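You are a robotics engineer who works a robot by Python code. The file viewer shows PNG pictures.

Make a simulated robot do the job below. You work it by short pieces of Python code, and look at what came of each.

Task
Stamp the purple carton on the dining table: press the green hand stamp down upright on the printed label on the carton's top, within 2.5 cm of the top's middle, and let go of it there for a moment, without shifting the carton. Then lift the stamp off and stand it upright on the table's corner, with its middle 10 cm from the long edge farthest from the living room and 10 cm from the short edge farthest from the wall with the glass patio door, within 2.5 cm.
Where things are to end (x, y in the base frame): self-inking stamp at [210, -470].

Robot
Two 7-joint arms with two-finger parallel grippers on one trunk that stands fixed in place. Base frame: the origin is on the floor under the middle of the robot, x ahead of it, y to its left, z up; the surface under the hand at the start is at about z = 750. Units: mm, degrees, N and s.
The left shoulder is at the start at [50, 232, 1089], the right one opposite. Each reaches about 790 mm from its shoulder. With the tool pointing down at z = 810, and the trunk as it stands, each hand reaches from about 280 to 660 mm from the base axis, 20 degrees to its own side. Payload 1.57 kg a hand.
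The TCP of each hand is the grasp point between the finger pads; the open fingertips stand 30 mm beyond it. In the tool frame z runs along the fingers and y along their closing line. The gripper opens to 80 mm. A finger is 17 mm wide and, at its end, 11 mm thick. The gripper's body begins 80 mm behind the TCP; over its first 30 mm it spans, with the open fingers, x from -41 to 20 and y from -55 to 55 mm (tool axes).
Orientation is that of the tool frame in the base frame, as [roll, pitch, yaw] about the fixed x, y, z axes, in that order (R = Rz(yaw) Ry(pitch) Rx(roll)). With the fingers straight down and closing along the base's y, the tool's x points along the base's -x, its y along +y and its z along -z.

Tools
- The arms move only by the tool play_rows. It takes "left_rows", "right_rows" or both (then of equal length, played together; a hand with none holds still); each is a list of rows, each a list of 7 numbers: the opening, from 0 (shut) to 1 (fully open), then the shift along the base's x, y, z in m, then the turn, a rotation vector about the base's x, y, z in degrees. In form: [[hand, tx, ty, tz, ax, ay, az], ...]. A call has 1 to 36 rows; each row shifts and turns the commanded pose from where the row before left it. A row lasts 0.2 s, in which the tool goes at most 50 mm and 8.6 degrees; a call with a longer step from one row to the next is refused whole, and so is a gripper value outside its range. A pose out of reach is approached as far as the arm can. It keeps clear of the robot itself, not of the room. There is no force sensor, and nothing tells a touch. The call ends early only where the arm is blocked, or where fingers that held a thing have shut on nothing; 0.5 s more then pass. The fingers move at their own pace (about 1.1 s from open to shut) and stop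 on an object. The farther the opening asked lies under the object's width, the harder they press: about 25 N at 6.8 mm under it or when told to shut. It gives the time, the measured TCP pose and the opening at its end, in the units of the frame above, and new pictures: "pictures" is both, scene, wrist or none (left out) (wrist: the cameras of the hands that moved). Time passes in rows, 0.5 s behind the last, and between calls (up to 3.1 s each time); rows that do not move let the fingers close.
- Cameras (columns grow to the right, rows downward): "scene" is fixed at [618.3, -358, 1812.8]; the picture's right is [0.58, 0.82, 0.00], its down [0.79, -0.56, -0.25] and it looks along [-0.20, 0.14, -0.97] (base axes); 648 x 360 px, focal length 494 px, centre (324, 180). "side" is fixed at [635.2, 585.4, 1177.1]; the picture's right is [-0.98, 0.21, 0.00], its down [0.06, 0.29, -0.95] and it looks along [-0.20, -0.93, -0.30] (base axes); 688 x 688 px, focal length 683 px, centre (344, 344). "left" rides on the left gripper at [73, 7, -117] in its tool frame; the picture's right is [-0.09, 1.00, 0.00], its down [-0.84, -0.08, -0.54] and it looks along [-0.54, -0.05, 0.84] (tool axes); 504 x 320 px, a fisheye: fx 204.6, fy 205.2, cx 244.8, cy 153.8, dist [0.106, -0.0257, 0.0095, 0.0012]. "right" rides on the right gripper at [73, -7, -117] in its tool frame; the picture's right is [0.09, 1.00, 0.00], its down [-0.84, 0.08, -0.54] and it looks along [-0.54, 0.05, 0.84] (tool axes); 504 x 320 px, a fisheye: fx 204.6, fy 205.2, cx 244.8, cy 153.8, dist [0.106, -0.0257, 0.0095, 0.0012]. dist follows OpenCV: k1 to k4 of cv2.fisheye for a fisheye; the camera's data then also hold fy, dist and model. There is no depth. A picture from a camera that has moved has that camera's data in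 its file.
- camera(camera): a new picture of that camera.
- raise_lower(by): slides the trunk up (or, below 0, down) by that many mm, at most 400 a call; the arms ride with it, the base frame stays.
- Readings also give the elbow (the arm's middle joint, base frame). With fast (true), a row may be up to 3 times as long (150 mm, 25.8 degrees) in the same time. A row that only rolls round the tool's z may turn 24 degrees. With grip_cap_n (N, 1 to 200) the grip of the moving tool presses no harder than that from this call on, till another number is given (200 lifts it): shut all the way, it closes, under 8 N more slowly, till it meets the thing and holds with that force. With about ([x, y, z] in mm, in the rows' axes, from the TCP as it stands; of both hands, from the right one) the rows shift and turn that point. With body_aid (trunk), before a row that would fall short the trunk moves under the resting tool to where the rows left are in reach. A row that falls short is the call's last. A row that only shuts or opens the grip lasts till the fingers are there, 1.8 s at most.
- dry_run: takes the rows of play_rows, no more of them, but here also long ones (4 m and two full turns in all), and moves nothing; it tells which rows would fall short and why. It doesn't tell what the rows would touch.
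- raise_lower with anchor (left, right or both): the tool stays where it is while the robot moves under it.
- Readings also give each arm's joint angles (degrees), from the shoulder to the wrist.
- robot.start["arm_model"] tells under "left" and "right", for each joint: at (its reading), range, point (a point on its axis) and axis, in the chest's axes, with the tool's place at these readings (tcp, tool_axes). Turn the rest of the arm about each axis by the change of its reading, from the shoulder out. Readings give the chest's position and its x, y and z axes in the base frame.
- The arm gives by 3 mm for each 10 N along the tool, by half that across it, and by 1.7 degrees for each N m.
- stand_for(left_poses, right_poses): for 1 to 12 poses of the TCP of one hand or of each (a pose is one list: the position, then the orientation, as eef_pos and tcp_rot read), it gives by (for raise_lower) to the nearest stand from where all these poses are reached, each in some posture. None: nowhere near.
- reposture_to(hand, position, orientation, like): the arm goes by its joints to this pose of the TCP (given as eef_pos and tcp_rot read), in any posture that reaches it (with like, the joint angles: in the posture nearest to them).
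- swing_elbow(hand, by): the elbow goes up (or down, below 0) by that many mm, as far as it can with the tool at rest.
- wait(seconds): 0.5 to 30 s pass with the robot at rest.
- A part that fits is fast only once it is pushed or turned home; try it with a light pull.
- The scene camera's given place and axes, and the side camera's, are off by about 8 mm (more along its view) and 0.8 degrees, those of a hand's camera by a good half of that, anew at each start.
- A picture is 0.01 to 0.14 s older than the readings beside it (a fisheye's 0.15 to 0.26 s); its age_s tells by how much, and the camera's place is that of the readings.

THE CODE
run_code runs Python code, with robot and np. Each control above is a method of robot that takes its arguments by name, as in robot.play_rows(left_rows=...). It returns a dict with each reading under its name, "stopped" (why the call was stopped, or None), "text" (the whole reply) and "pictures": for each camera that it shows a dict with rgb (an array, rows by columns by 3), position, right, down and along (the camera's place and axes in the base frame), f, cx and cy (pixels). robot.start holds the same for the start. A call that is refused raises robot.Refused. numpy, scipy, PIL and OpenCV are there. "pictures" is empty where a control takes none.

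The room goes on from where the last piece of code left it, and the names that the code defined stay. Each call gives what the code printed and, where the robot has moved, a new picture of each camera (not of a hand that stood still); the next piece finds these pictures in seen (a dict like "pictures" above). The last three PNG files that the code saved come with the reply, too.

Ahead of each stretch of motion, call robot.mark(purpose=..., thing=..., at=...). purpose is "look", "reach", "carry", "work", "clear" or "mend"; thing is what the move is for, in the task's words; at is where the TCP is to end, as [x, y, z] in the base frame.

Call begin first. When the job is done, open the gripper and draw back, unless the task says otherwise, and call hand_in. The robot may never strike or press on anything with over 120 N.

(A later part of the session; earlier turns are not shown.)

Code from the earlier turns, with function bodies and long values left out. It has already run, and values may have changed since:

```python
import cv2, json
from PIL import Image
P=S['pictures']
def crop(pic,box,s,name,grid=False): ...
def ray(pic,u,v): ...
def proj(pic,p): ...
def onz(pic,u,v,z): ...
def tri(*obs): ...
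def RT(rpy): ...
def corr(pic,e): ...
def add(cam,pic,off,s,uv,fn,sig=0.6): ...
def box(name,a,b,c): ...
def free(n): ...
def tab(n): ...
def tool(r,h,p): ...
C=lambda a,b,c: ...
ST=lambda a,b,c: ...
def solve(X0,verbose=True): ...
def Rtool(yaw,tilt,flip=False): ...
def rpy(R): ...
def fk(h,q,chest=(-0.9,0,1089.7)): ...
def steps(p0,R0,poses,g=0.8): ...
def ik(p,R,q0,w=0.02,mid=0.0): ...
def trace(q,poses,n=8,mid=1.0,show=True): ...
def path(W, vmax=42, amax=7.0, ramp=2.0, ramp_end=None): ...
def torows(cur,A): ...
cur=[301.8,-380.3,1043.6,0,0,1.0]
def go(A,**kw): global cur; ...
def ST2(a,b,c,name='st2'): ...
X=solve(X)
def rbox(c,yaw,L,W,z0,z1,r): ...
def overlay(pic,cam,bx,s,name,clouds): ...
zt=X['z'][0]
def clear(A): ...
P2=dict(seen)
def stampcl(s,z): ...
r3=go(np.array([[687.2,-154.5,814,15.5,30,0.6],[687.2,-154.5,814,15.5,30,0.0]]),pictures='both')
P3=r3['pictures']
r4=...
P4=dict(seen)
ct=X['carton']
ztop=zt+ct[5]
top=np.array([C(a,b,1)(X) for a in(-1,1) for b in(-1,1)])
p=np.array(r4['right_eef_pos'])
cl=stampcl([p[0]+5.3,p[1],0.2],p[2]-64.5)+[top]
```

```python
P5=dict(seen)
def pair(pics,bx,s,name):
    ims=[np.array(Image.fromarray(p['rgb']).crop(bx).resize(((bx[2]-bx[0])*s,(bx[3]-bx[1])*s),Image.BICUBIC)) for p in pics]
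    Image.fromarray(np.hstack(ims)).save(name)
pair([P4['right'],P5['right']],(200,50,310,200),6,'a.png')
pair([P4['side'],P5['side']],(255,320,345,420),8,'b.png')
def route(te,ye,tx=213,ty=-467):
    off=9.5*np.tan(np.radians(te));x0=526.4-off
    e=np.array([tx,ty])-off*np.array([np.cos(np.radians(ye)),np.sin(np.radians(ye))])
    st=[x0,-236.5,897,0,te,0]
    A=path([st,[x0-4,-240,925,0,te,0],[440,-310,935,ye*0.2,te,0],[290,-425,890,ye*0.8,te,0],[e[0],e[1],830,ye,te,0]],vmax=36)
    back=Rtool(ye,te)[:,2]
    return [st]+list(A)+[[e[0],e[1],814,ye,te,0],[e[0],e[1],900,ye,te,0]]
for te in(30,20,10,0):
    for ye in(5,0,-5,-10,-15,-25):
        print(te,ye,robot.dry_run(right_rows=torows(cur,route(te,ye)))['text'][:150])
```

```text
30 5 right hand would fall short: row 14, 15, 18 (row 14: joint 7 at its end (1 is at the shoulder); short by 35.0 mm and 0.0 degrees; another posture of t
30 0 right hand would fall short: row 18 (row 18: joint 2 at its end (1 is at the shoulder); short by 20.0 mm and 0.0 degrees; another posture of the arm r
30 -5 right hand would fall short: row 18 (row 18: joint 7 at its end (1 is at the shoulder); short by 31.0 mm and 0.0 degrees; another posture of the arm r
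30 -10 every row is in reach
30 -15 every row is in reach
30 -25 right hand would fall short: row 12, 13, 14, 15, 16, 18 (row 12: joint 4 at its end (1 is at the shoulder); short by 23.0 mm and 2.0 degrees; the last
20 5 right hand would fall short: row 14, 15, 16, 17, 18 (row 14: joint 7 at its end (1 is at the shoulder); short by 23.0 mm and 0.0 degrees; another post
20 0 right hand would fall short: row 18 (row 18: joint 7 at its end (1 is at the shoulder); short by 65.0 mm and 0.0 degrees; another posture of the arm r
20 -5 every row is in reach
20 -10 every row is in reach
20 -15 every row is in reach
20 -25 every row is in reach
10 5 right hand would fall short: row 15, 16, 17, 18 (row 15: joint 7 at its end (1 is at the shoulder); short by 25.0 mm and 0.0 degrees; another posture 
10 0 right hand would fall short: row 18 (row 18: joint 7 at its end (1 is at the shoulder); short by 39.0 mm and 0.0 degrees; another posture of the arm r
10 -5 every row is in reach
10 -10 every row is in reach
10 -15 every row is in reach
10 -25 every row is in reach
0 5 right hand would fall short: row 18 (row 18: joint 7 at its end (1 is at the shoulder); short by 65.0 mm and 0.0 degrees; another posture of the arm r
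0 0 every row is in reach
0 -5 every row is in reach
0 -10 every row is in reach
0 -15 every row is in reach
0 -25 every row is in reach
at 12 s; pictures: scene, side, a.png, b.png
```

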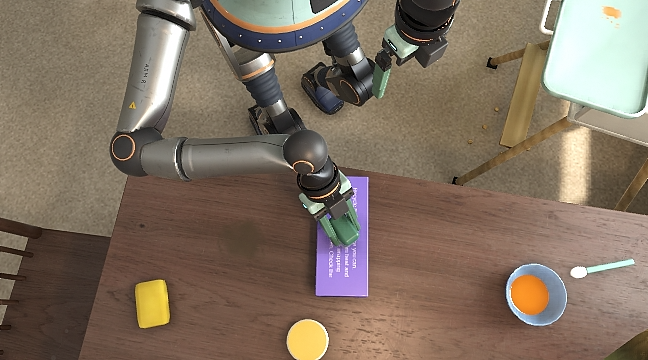

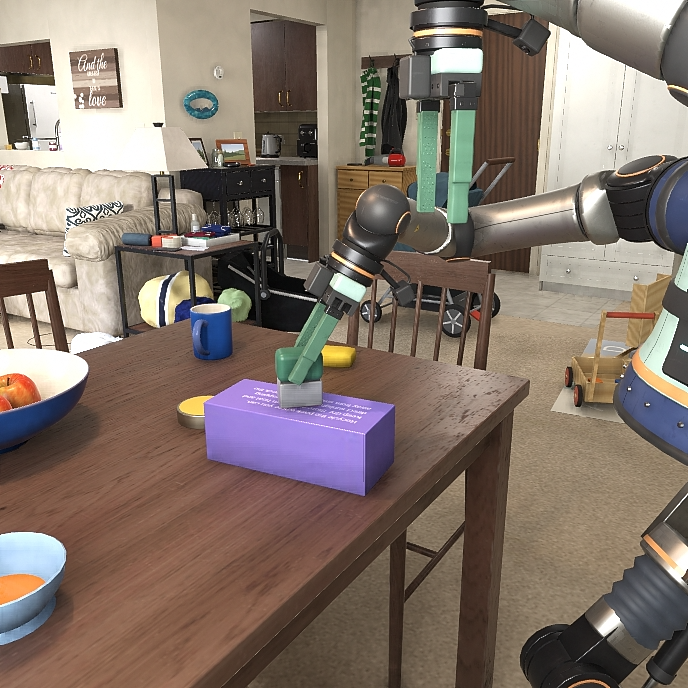

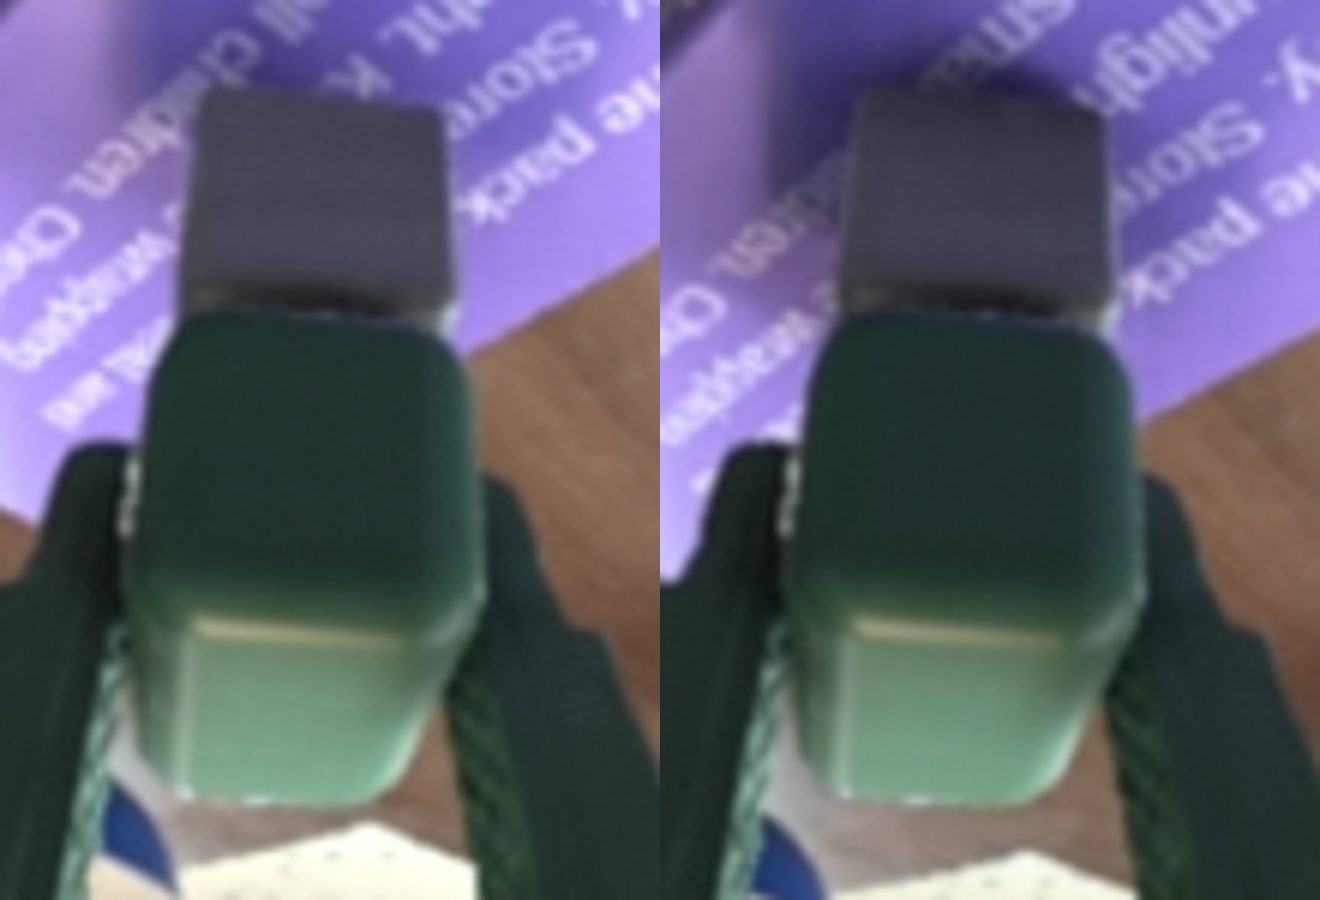

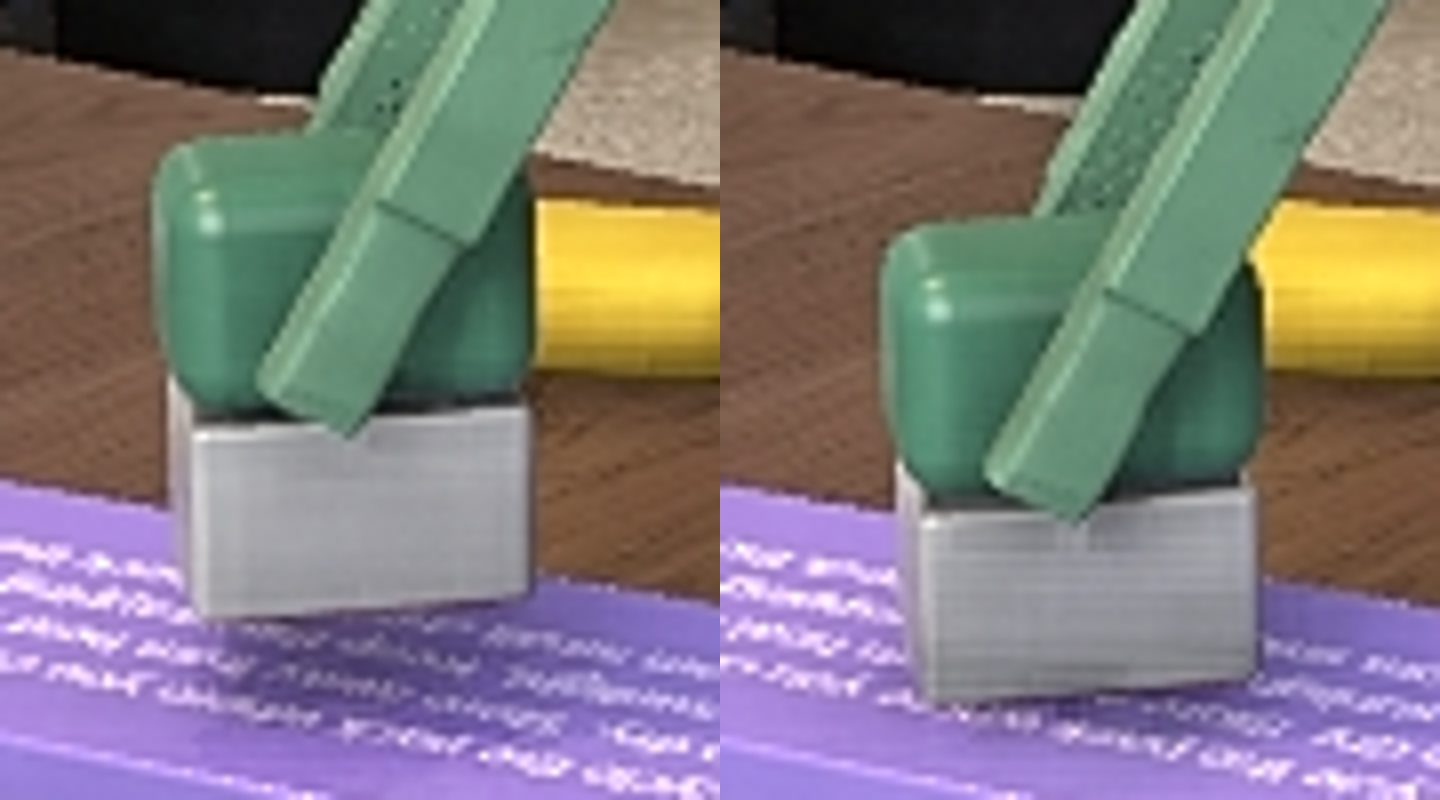

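```python
robot.mark(purpose='clear',thing='green hand stamp',at=[524,-237,899])
A=[[521,-236.5,896,0,30,0],[521,-236.5,897,0,30,0],[521,-236.5,897,0,30,0.9]]
A+=list(path([A[-1],[524,-236.7,899,0,10,0.9]],amax=4))
r6=go(np.array(A))
```

```text
time_s: 15.3
left_eef_pos: [407.1, -52.4, 1127.0]
left_tcp_rot: [-180.0, 0.0, -179.9]
left_opening: 80.1
left_joint angles: [118.2, -3.9, -79.1, 60.9, 111.7, -110.3, 71.6]
left_elbow: [307.5, 191.9, 1230.9]
right_eef_pos: [523.2, -237.6, 900.1]
right_tcp_rot: [-179.8, 10.1, 180.0]
right_opening: 72.7
right_joint angles: [72.8, 41.3, -61.5, 90.2, -110.5, 99.2, -137.9]
right_elbow: [274.1, -413.4, 1028.9]
right joints allow a turn about the tool's z of: [320.0, -30.0]
trunk travel left (down, up): [-257.0, 185.0]
chest position: [0.1, -0.7, 1088.5]
chest axes: [[1.0, 0.0, 0.0], [0.0, 1.0, 0.0], [0.0, 0.0, 1.0]]
stopped None cmd [ 524.  -236.7  899.     0.    10.     0.9] dpos [-0.8 -0.9  1.1] drot [-0.2  -0.1  -0.03]
at 15 s; pictures: scene, right, side
```

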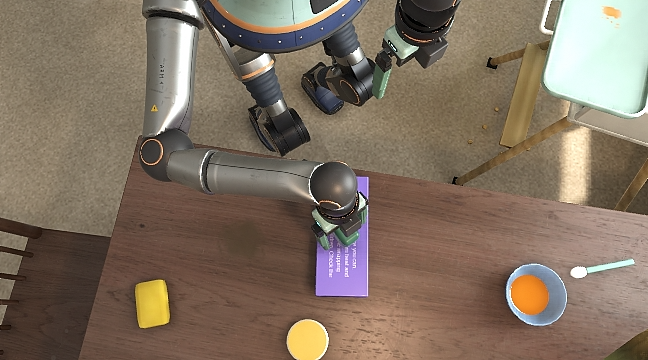

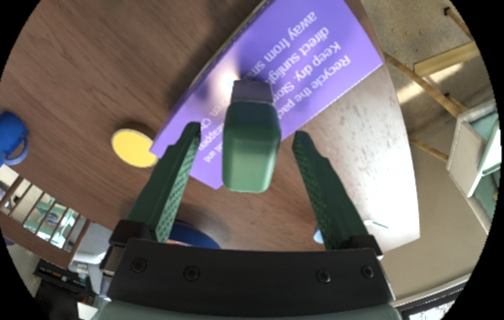

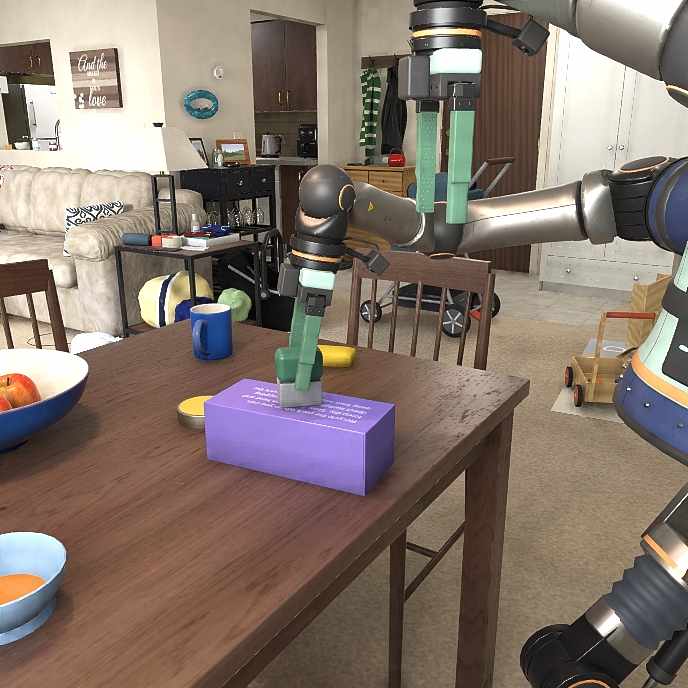

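```python
P6=dict(seen)
scc=corr(P2['scene'],X['scene']);sdc=corr(P6['side'],X['side'])
print('corner scene',onz(scc,139.5,136,zt),'side',onz(sdc,1589/3,380,zt))
e1=[onz(scc,u/3,v/3,zt) for u,v in[(700,449),(1940,645)]];e2=[onz(scc,u/3,v/3,zt) for u,v in[(405,455),(236,1078)]]
d1=(e1[1]-e1[0])[:2];d1/=np.linalg.norm(d1);d2=(e2[1]-e2[0])[:2];d2/=np.linalg.norm(d2)
t=np.linalg.solve(np.array([d1,-d2]).T,(e2[0]-e1[0])[:2]);cn=e1[0][:2]+t[0]*d1
print(cn,d1,d2,cn+100*d1+100*d2)
rc0=corr(P['right'],X['right'])
for uv in[(1143,0),(1400,362),(1545,590),(635,0),(300,445)]:
    q=onz(rc0,30+uv[0]/5,uv[1]/5,zt);print(q,(q[:2]-cn)@d1,(q[:2]-cn)@d2)
overlay(P6['right'],'right',(130,0,420,220),5,'a.png',stampcl([525.5,-237.5,0.2],ztop)+[top])
ye=-20
W=[cur[:5]+[0],[522,-238,922,0,10,0],[440,-312,936,-5,10,0],[275,-432,885,-17,10,0],[213,-465,832,ye,10,0]]
A7=path(W,vmax=36);print(A7.round(0))
print(robot.dry_run(right_rows=torows(cur,list(A7)+[[213,-465,816,ye,10,0],[213,-465,930,ye,10,1]]))['text'])
```

```text
corner scene [  79.4  -463.95  750.69] side [  81.83 -453.54  750.69]
[  77.14 -462.46] [0.71 0.71] [ 0.71 -0.71] [ 218.49 -462.44]
[ 166.59 -372.84  750.69] 126.62140368430211 -0.16539692846127302
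[ 285.02 -257.24  750.69] 292.1029714889449 1.773102166107523
[ 372.27 -167.44  750.69] 417.29913400453313 -0.08085471775566191
[ 172.29 -556.26  750.69] 0.8805647347721492 133.6116586466956
[ 345.89 -732.92  750.69] -1.4378648074623561 381.2834234397756
[[ 524. -237.  908.    0.   10.    0.]
 [ 515. -244.  927.   -0.   10.    0.]
 [ 491. -267.  933.   -2.   10.    0.]
 [ 466. -289.  935.   -3.   10.    0.]
 [ 441. -311.  936.   -5.   10.    0.]
 [ 415. -332.  934.   -7.   10.    0.]
 [ 389. -353.  929.   -9.   10.    0.]
 [ 363. -372.  922.  -11.   10.    0.]
 [ 337. -391.  913.  -13.   10.    0.]
 [ 311. -409.  902.  -15.   10.    0.]
 [ 284. -426.  890.  -16.   10.    0.]
 [ 258. -442.  875.  -18.   10.    0.]
 [ 235. -454.  854.  -19.   10.    0.]
 [ 218. -462.  838.  -20.   10.    0.]
 [ 213. -465.  832.  -20.   10.    0.]]
every row is in reach
at 15 s; pictures: scene, side, a.png
```

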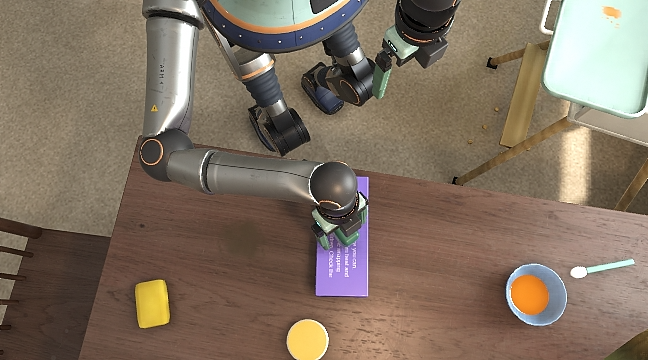

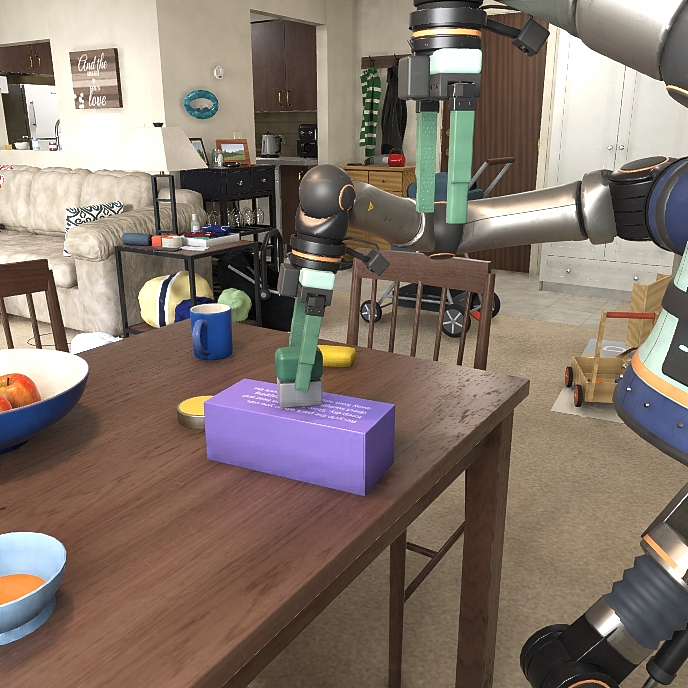

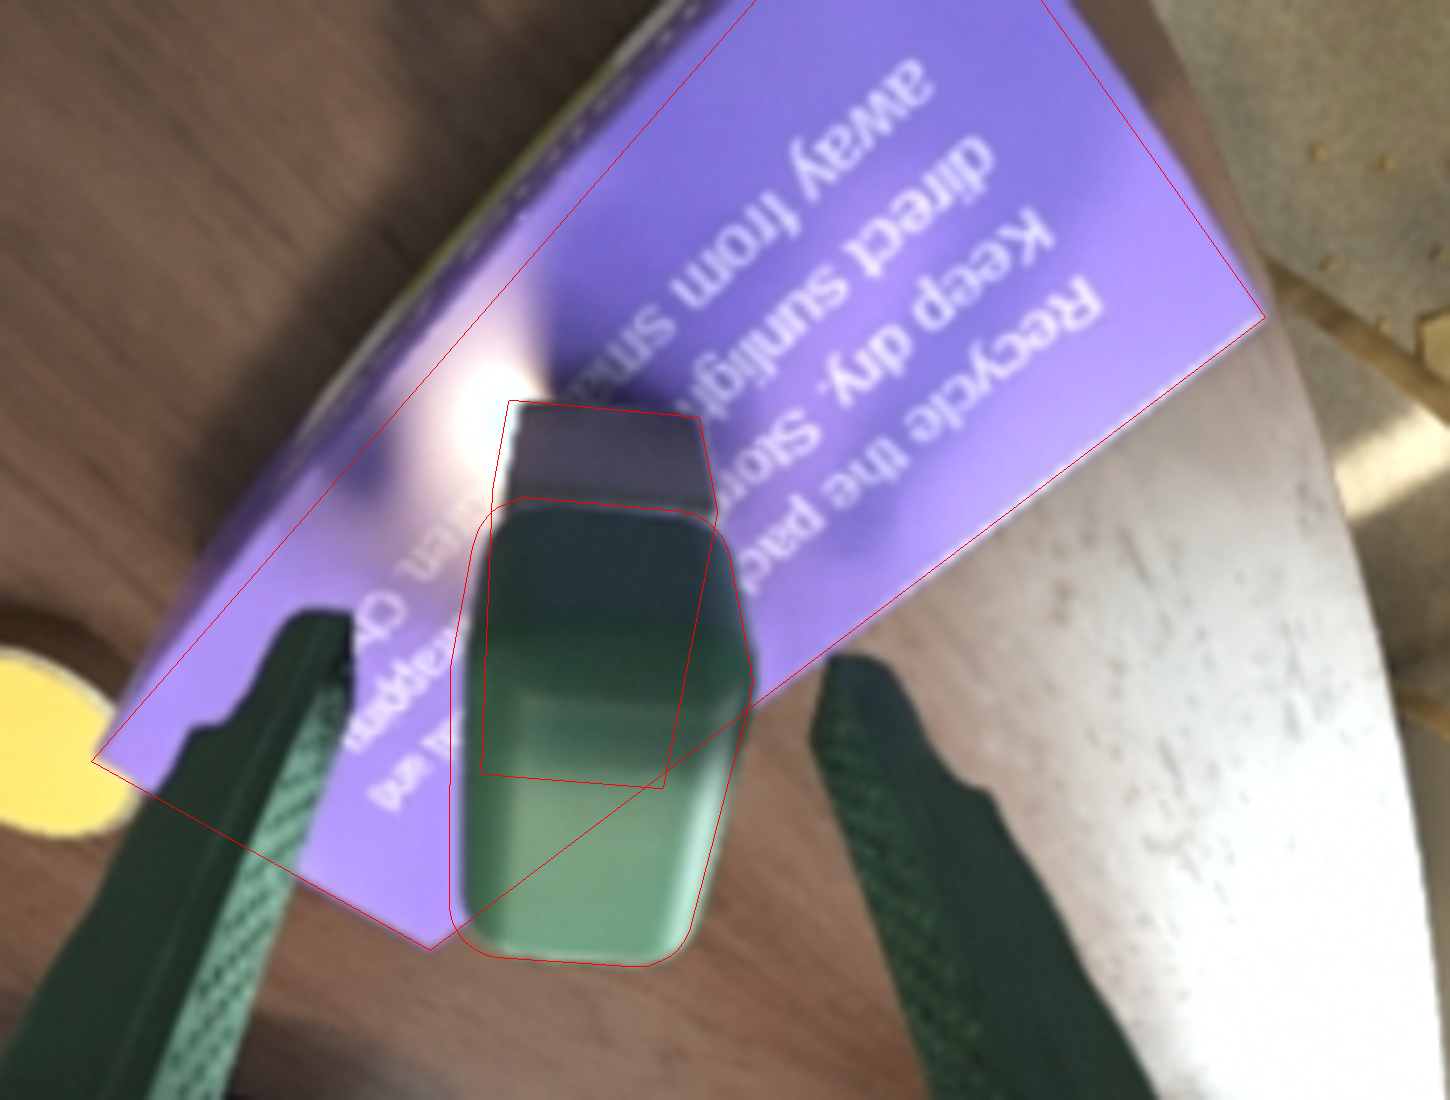

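```python
robot.mark(purpose='reach',thing='green hand stamp',at=[524,-237,899])
r7=go(np.array([cur[:5]+[0]]))
W=[cur,[523.5,-237,925,0,10,0],[440,-312,940,-5,10,0],[265,-437,888,-17,10,0],[213,-464.5,842,ye,10,0],[212,-465,824,ye,10,0]]
A7=np.vstack([path(W,vmax=36),[[212,-465,z,ye,10,0] for z in(819.5,817,815.5)]]);print(A7.round(0))
d=robot.dry_run(right_rows=torows(cur,A7))['text'];print(d)
if 30<r7['right_opening']<40 and 'every row' in d:
    robot.mark(purpose='carry',thing='green hand stamp',at=[212,-465,816])
    r8=go(A7)
```

```text
time_s: 16.2
left_eef_pos: [407.1, -52.4, 1127.0]
left_tcp_rot: [-180.0, 0.0, -179.9]
left_opening: 80.1
left_joint angles: [118.2, -3.9, -79.1, 60.9, 111.7, -110.3, 71.6]
left_elbow: [307.5, 191.9, 1230.9]
right_eef_pos: [523.2, -237.5, 900.3]
right_tcp_rot: [-179.8, 10.1, 180.0]
right_opening: 35.4
right_joint angles: [72.8, 41.3, -61.4, 90.2, -110.5, 99.3, -137.9]
right_elbow: [274.1, -413.4, 1028.9]
right joints allow a turn about the tool's z of: [320.0, -30.0]
trunk travel left (down, up): [-257.0, 185.0]
chest position: [0.1, -0.7, 1088.5]
chest axes: [[1.0, 0.0, 0.0], [0.0, 1.0, 0.0], [0.0, 0.0, 1.0]]
stopped None cmd [ 524.  -236.7  899.     0.    10.     0. ] dpos [-0.8 -0.8  1.3] drot [-0.2  -0.1  -0.03]
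[[ 524. -237.  908.    0.   10.    0.]
 [ 518. -242.  930.   -0.   10.    0.]
 [ 492. -266.  936.   -2.   10.    0.]
 [ 466. -289.  939.   -3.   10.    0.]
 [ 440. -312.  940.   -5.   10.    0.]
 [ 412. -334.  938.   -7.   10.    0.]
 [ 384. -356.  933.   -9.   10.    0.]
 [ 356. -376.  926.  -11.   10.    0.]
 [ 329. -396.  916.  -13.   10.    0.]
 [ 301. -415.  905.  -15.   10.    0.]
 [ 273. -432.  892.  -16.   10.    0.]
 [ 245. -448.  877.  -18.   10.    0.]
 [ 220. -461.  857.  -20.   10.    0.]
 [ 212. -465.  833.  -20.   10.    0.]
 [ 212. -465.  824.  -20.   10.    0.]
 [ 212. -465.  820.  -20.   10.    0.]
 [ 212. -465.  817.  -20.   10.    0.]
 [ 212. -465.  816.  -20.   10.    0.]]
every row is in reach
time_s: 20.1
left_eef_pos: [407.2, -52.4, 1126.9]
left_tcp_rot: [-180.0, 0.0, -179.9]
left_opening: 80.1
left_joint angles: [118.2, -3.9, -79.1, 61.0, 111.7, -110.2, 71.6]
left_elbow: [307.1, 191.3, 1228.8]
right_eef_pos: [211.6, -465.0, 815.2]
right_tcp_rot: [180.0, 10.0, 160.1]
right_opening: 35.4
right_joint angles: [57.4, 122.0, -86.9, 134.0, -102.4, 52.4, -142.2]
right_elbow: [-66.7, -492.6, 1164.9]
right joints allow a turn about the tool's z of: [320.0, -30.0]
trunk travel left (down, up): [-257.0, 185.0]
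chest position: [-0.5, -0.3, 1089.5]
chest axes: [[1.0, 0.0, 0.0], [0.0, 1.0, 0.0001], [0.0, -0.0001, 1.0]]
stopped None cmd [ 212.  -465.   815.5  -20.    10.     0. ] dpos [-0.4  0.  -0.3] drot [ 0.  -0.   0.1]
at 20 s; pictures: scene, right, side
```

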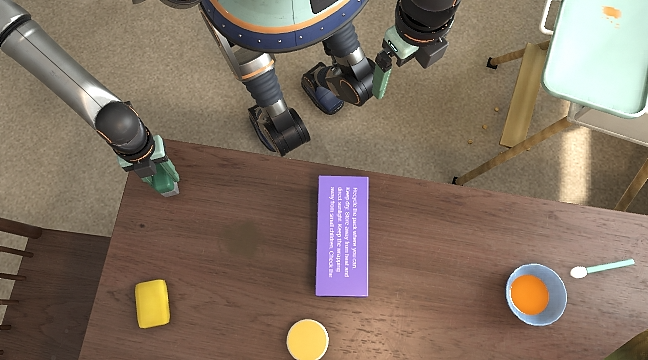

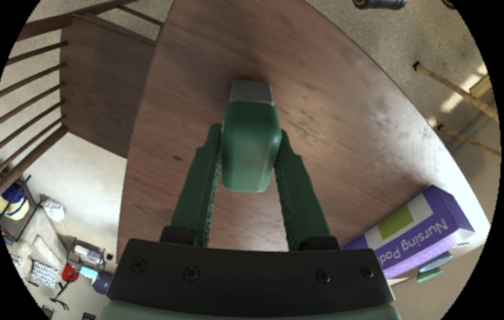

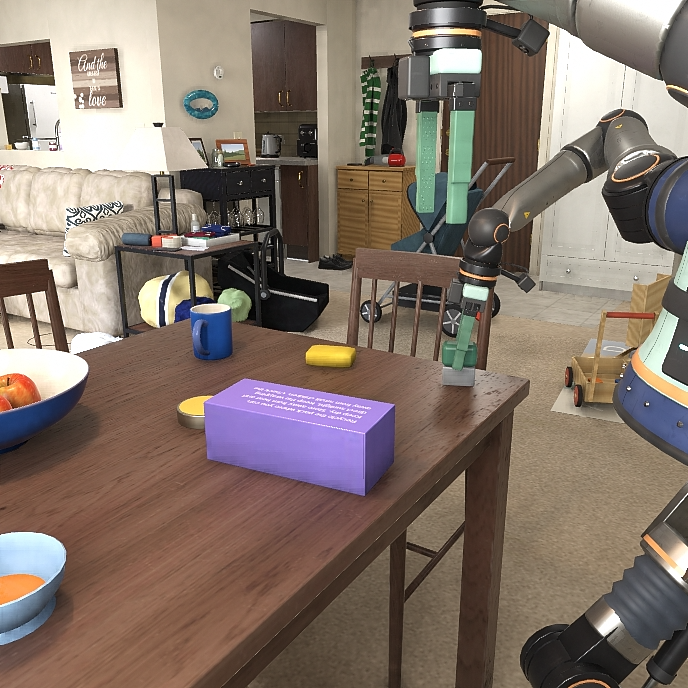

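```python
P8={k:robot.camera(camera=k)['pictures'][k] for k in('scene','side','right')}
p=np.array(r8['right_eef_pos']);c8=p[:2]+2.3*np.array([np.cos(np.radians(-20)),np.sin(np.radians(-20))])
cl=stampcl([c8[0],c8[1],-20],p[2]-66.3)
overlay(P8['right'],'right',(110,0,470,240),4,'a.png',cl)
overlay(P8['side'],'side',(410,320,545,420),10,'b.png',cl)
overlay(P8['scene'],'scene',(110,125,230,225),10,'c.png',cl)
print(c8,(c8-cn)@d1,(c8-cn)@d2)
rc8=corr(P8['right'],X['right'])
for uv in[(172,2),(131,130),(305,0),(420,110)]:
    q=onz(rc8,*uv,p[2]-66.3);print(q,(q[:2]-c8)@d1,(q[:2]-c8)@d2)
```

```text
[ 213.76 -465.79] 94.19490171247301 98.92496312495688
[ 111.29 -496.7   748.9 ] -94.29055932656061 -50.56043200445897
[ 205.03 -593.3   748.9 ] -96.39095531512939 84.03246308447315
[ 135.14 -404.62  748.9 ] -12.286730661517145 -98.83979876659461
[ 250.81 -287.27  748.9 ] 152.4907697538012 -100.09048101100232
at 20 s; pictures: a.png, b.png, c.png
```

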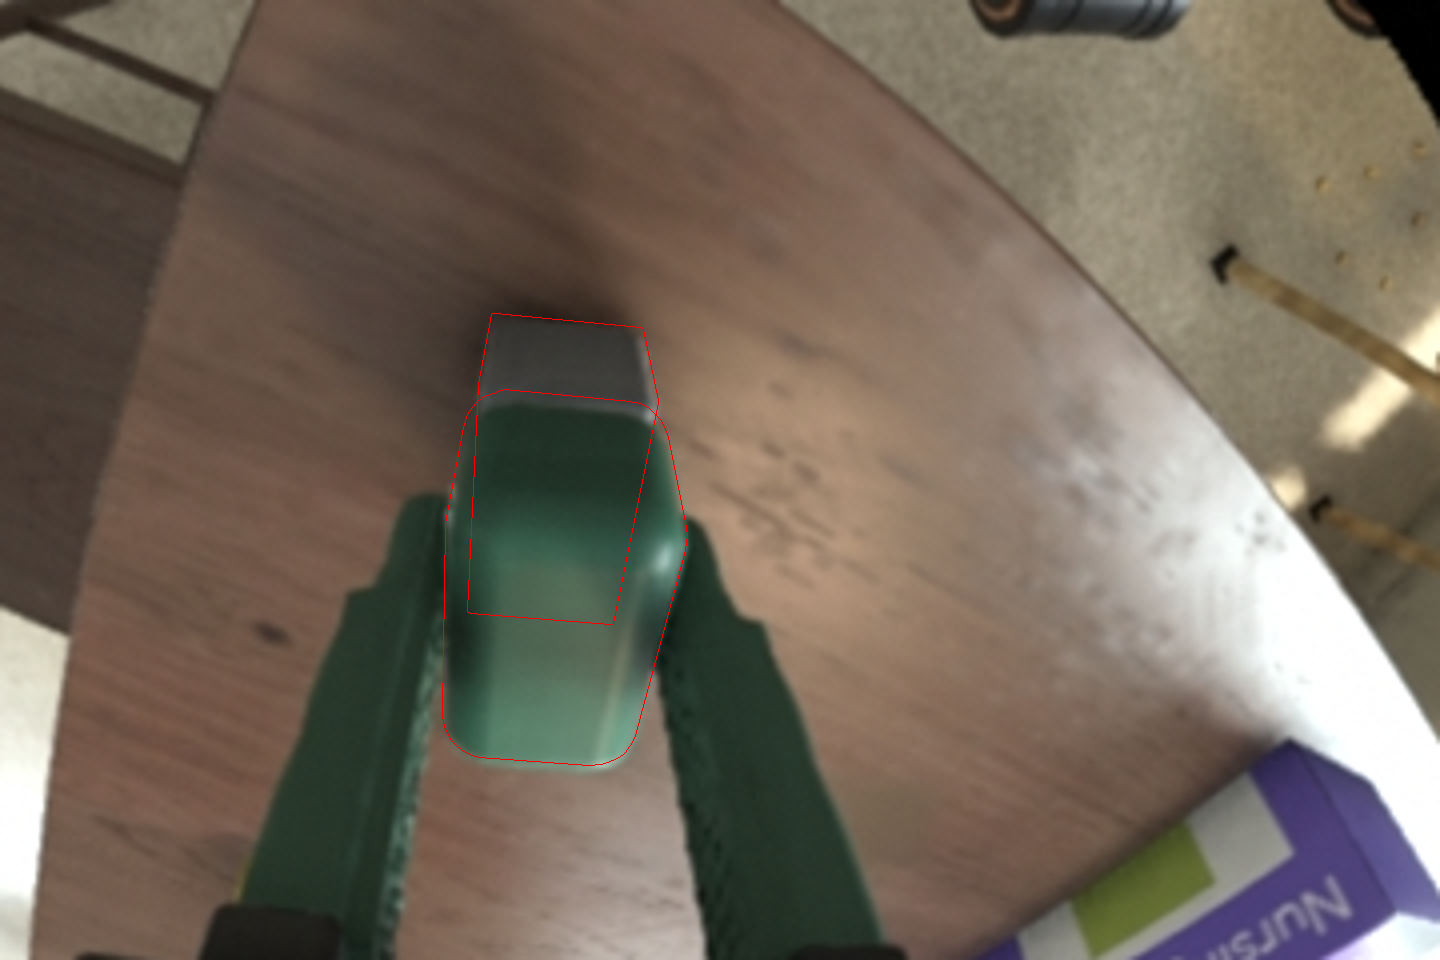

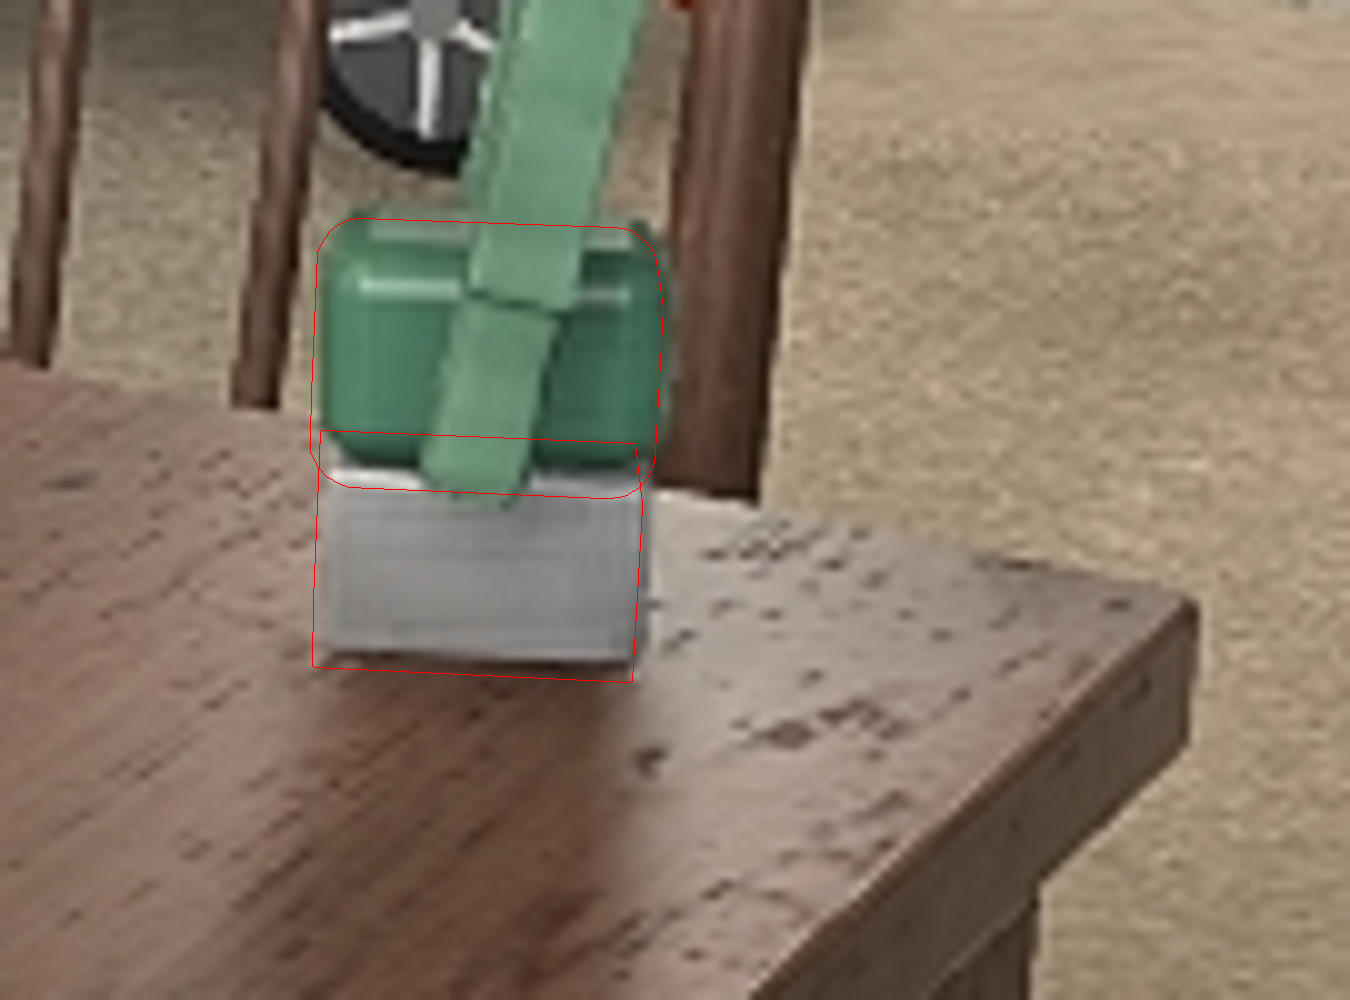

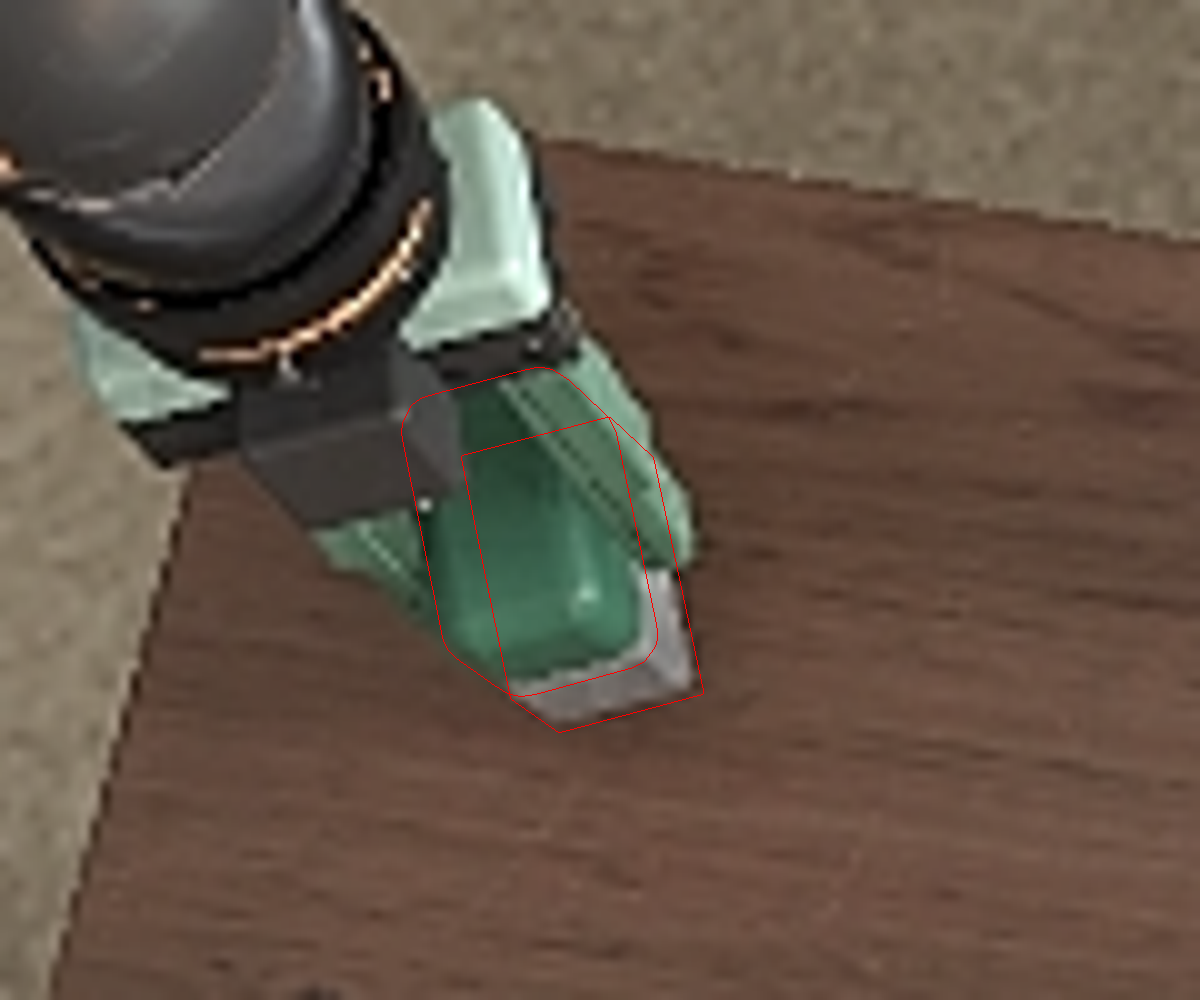

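```python
seat=[[212,-465,813.7,ye,10,0],[212,-465,812.7,ye,10,0]]
up=path([[212,-465,812.7,ye,10,1],[212,-465,880,ye,10,1],[235,-468,965,ye,6,1]],vmax=36)
A9=np.vstack([[[212,-465,812.7,ye,10,1]],up])
d=robot.dry_run(right_rows=torows(cur,np.vstack([seat,A9])))['text'];print(d)
if 'every row' in d:
    robot.mark(purpose='carry',thing='green hand stamp',at=[212,-465,813])
    r9=go(np.array(seat))
    robot.mark(purpose='clear',thing='green hand stamp',at=[235,-468,965])
    r10=go(A9)
```

```text
every row is in reach
time_s: 20.6
left_eef_pos: [407.1, -52.2, 1127.0]
left_tcp_rot: [-179.9, 0.0, -179.9]
left_opening: 80.1
left_joint angles: [118.1, -3.9, -79.1, 61.1, 111.7, -110.2, 71.6]
left_elbow: [304.5, 193.9, 1232.4]
right_eef_pos: [212.0, -465.2, 815.3]
right_tcp_rot: [-179.8, 10.1, 160.0]
right_opening: 35.4
right_joint angles: [57.3, 121.8, -87.3, 133.9, -102.9, 52.0, -142.0]
right_elbow: [-64.8, -496.1, 1164.2]
right joints allow a turn about the tool's z of: [320.0, -30.0]
trunk travel left (down, up): [-257.0, 185.0]
chest position: [-0.6, 0.0, 1089.5]
chest axes: [[1.0, 0.0, 0.0001], [0.0, 1.0, -0.0002], [-0.0001, 0.0002, 1.0]]
stopped None cmd [ 212.  -465.   812.7  -20.    10.     0. ] dpos [ 0.  -0.2  2.6] drot [-0.22 -0.03 -0.03]
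time_s: 23.3
left_eef_pos: [407.2, -52.3, 1126.9]
left_tcp_rot: [-180.0, 0.0, -179.9]
left_opening: 80.1
left_joint angles: [118.1, -3.9, -79.1, 61.1, 111.7, -110.2, 71.7]
left_elbow: [304.5, 193.9, 1232.4]
right_eef_pos: [234.9, -467.1, 964.6]
right_tcp_rot: [179.9, 6.2, 160.0]
right_opening: 79.7
right_joint angles: [60.1, 122.7, -53.3, 127.3, -74.0, 83.5, -150.3]
right_elbow: [-70.9, -487.2, 1171.7]
right joints allow a turn about the tool's z of: [340.0, -20.0]
trunk travel left (down, up): [-257.0, 185.0]
chest position: [-0.5, -0.1, 1089.6]
chest axes: [[1.0, 0.0, 0.0], [0.0, 1.0, -0.0001], [0.0, 0.0001, 1.0]]
stopped None cmd [ 235. -468.  965.  -20.    6.    1.] dpos [-0.1  0.9 -0.4] drot [ 0.03 -0.22  0.01]
at 23 s; pictures: scene, right, side
```

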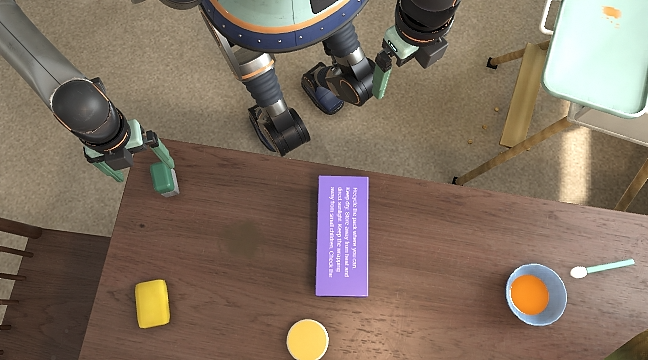

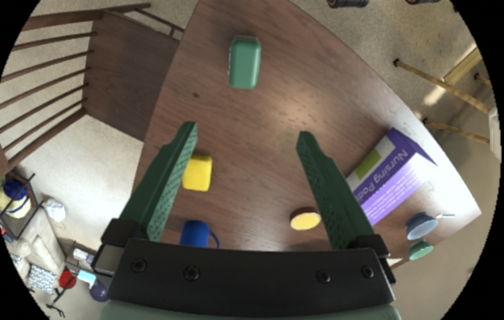

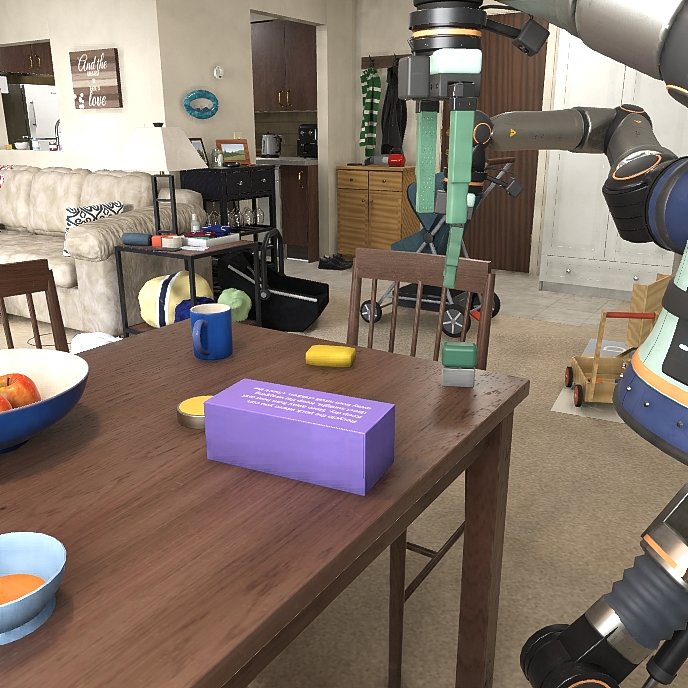

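```python
PF=dict(seen)
q,e=tri((corr(PF['scene'],X['scene']),162,177.5),(corr(PF['side'],X['side']),460,345),(corr(PF['right'],X['right']),244,63))
print(q,e,(q[:2]-cn)@d1,(q[:2]-cn)@d2)
for k,b in(('scene',(305,165,380,305)),('side',(195,370,405,500))):
    g=[cv2.cvtColor(x[k]['rgb'],cv2.COLOR_RGB2GRAY)[b[1]:b[3],b[0]:b[2]].astype(np.float32) for x in(P,PF)]
    print(k,'carton shift px',cv2.phaseCorrelate(*g))
pair([P['scene'],PF['scene']],(60,120,648,360),2,'a.png')
```

```text
[ 213.5 -464.6  819.4] [4.2, 2.6, 2.8] 94.8498418755175 97.90086143584871
scene carton shift px ((0.4876537212339187, -0.008894135517621748), 0.9958608135912154)
side carton shift px ((-0.022100768197617526, 0.48163802593713), 0.9862230804558481)
at 23 s; pictures: none, as the robot has not moved
```

Request:
hand_in()

```text
Handed in.
```

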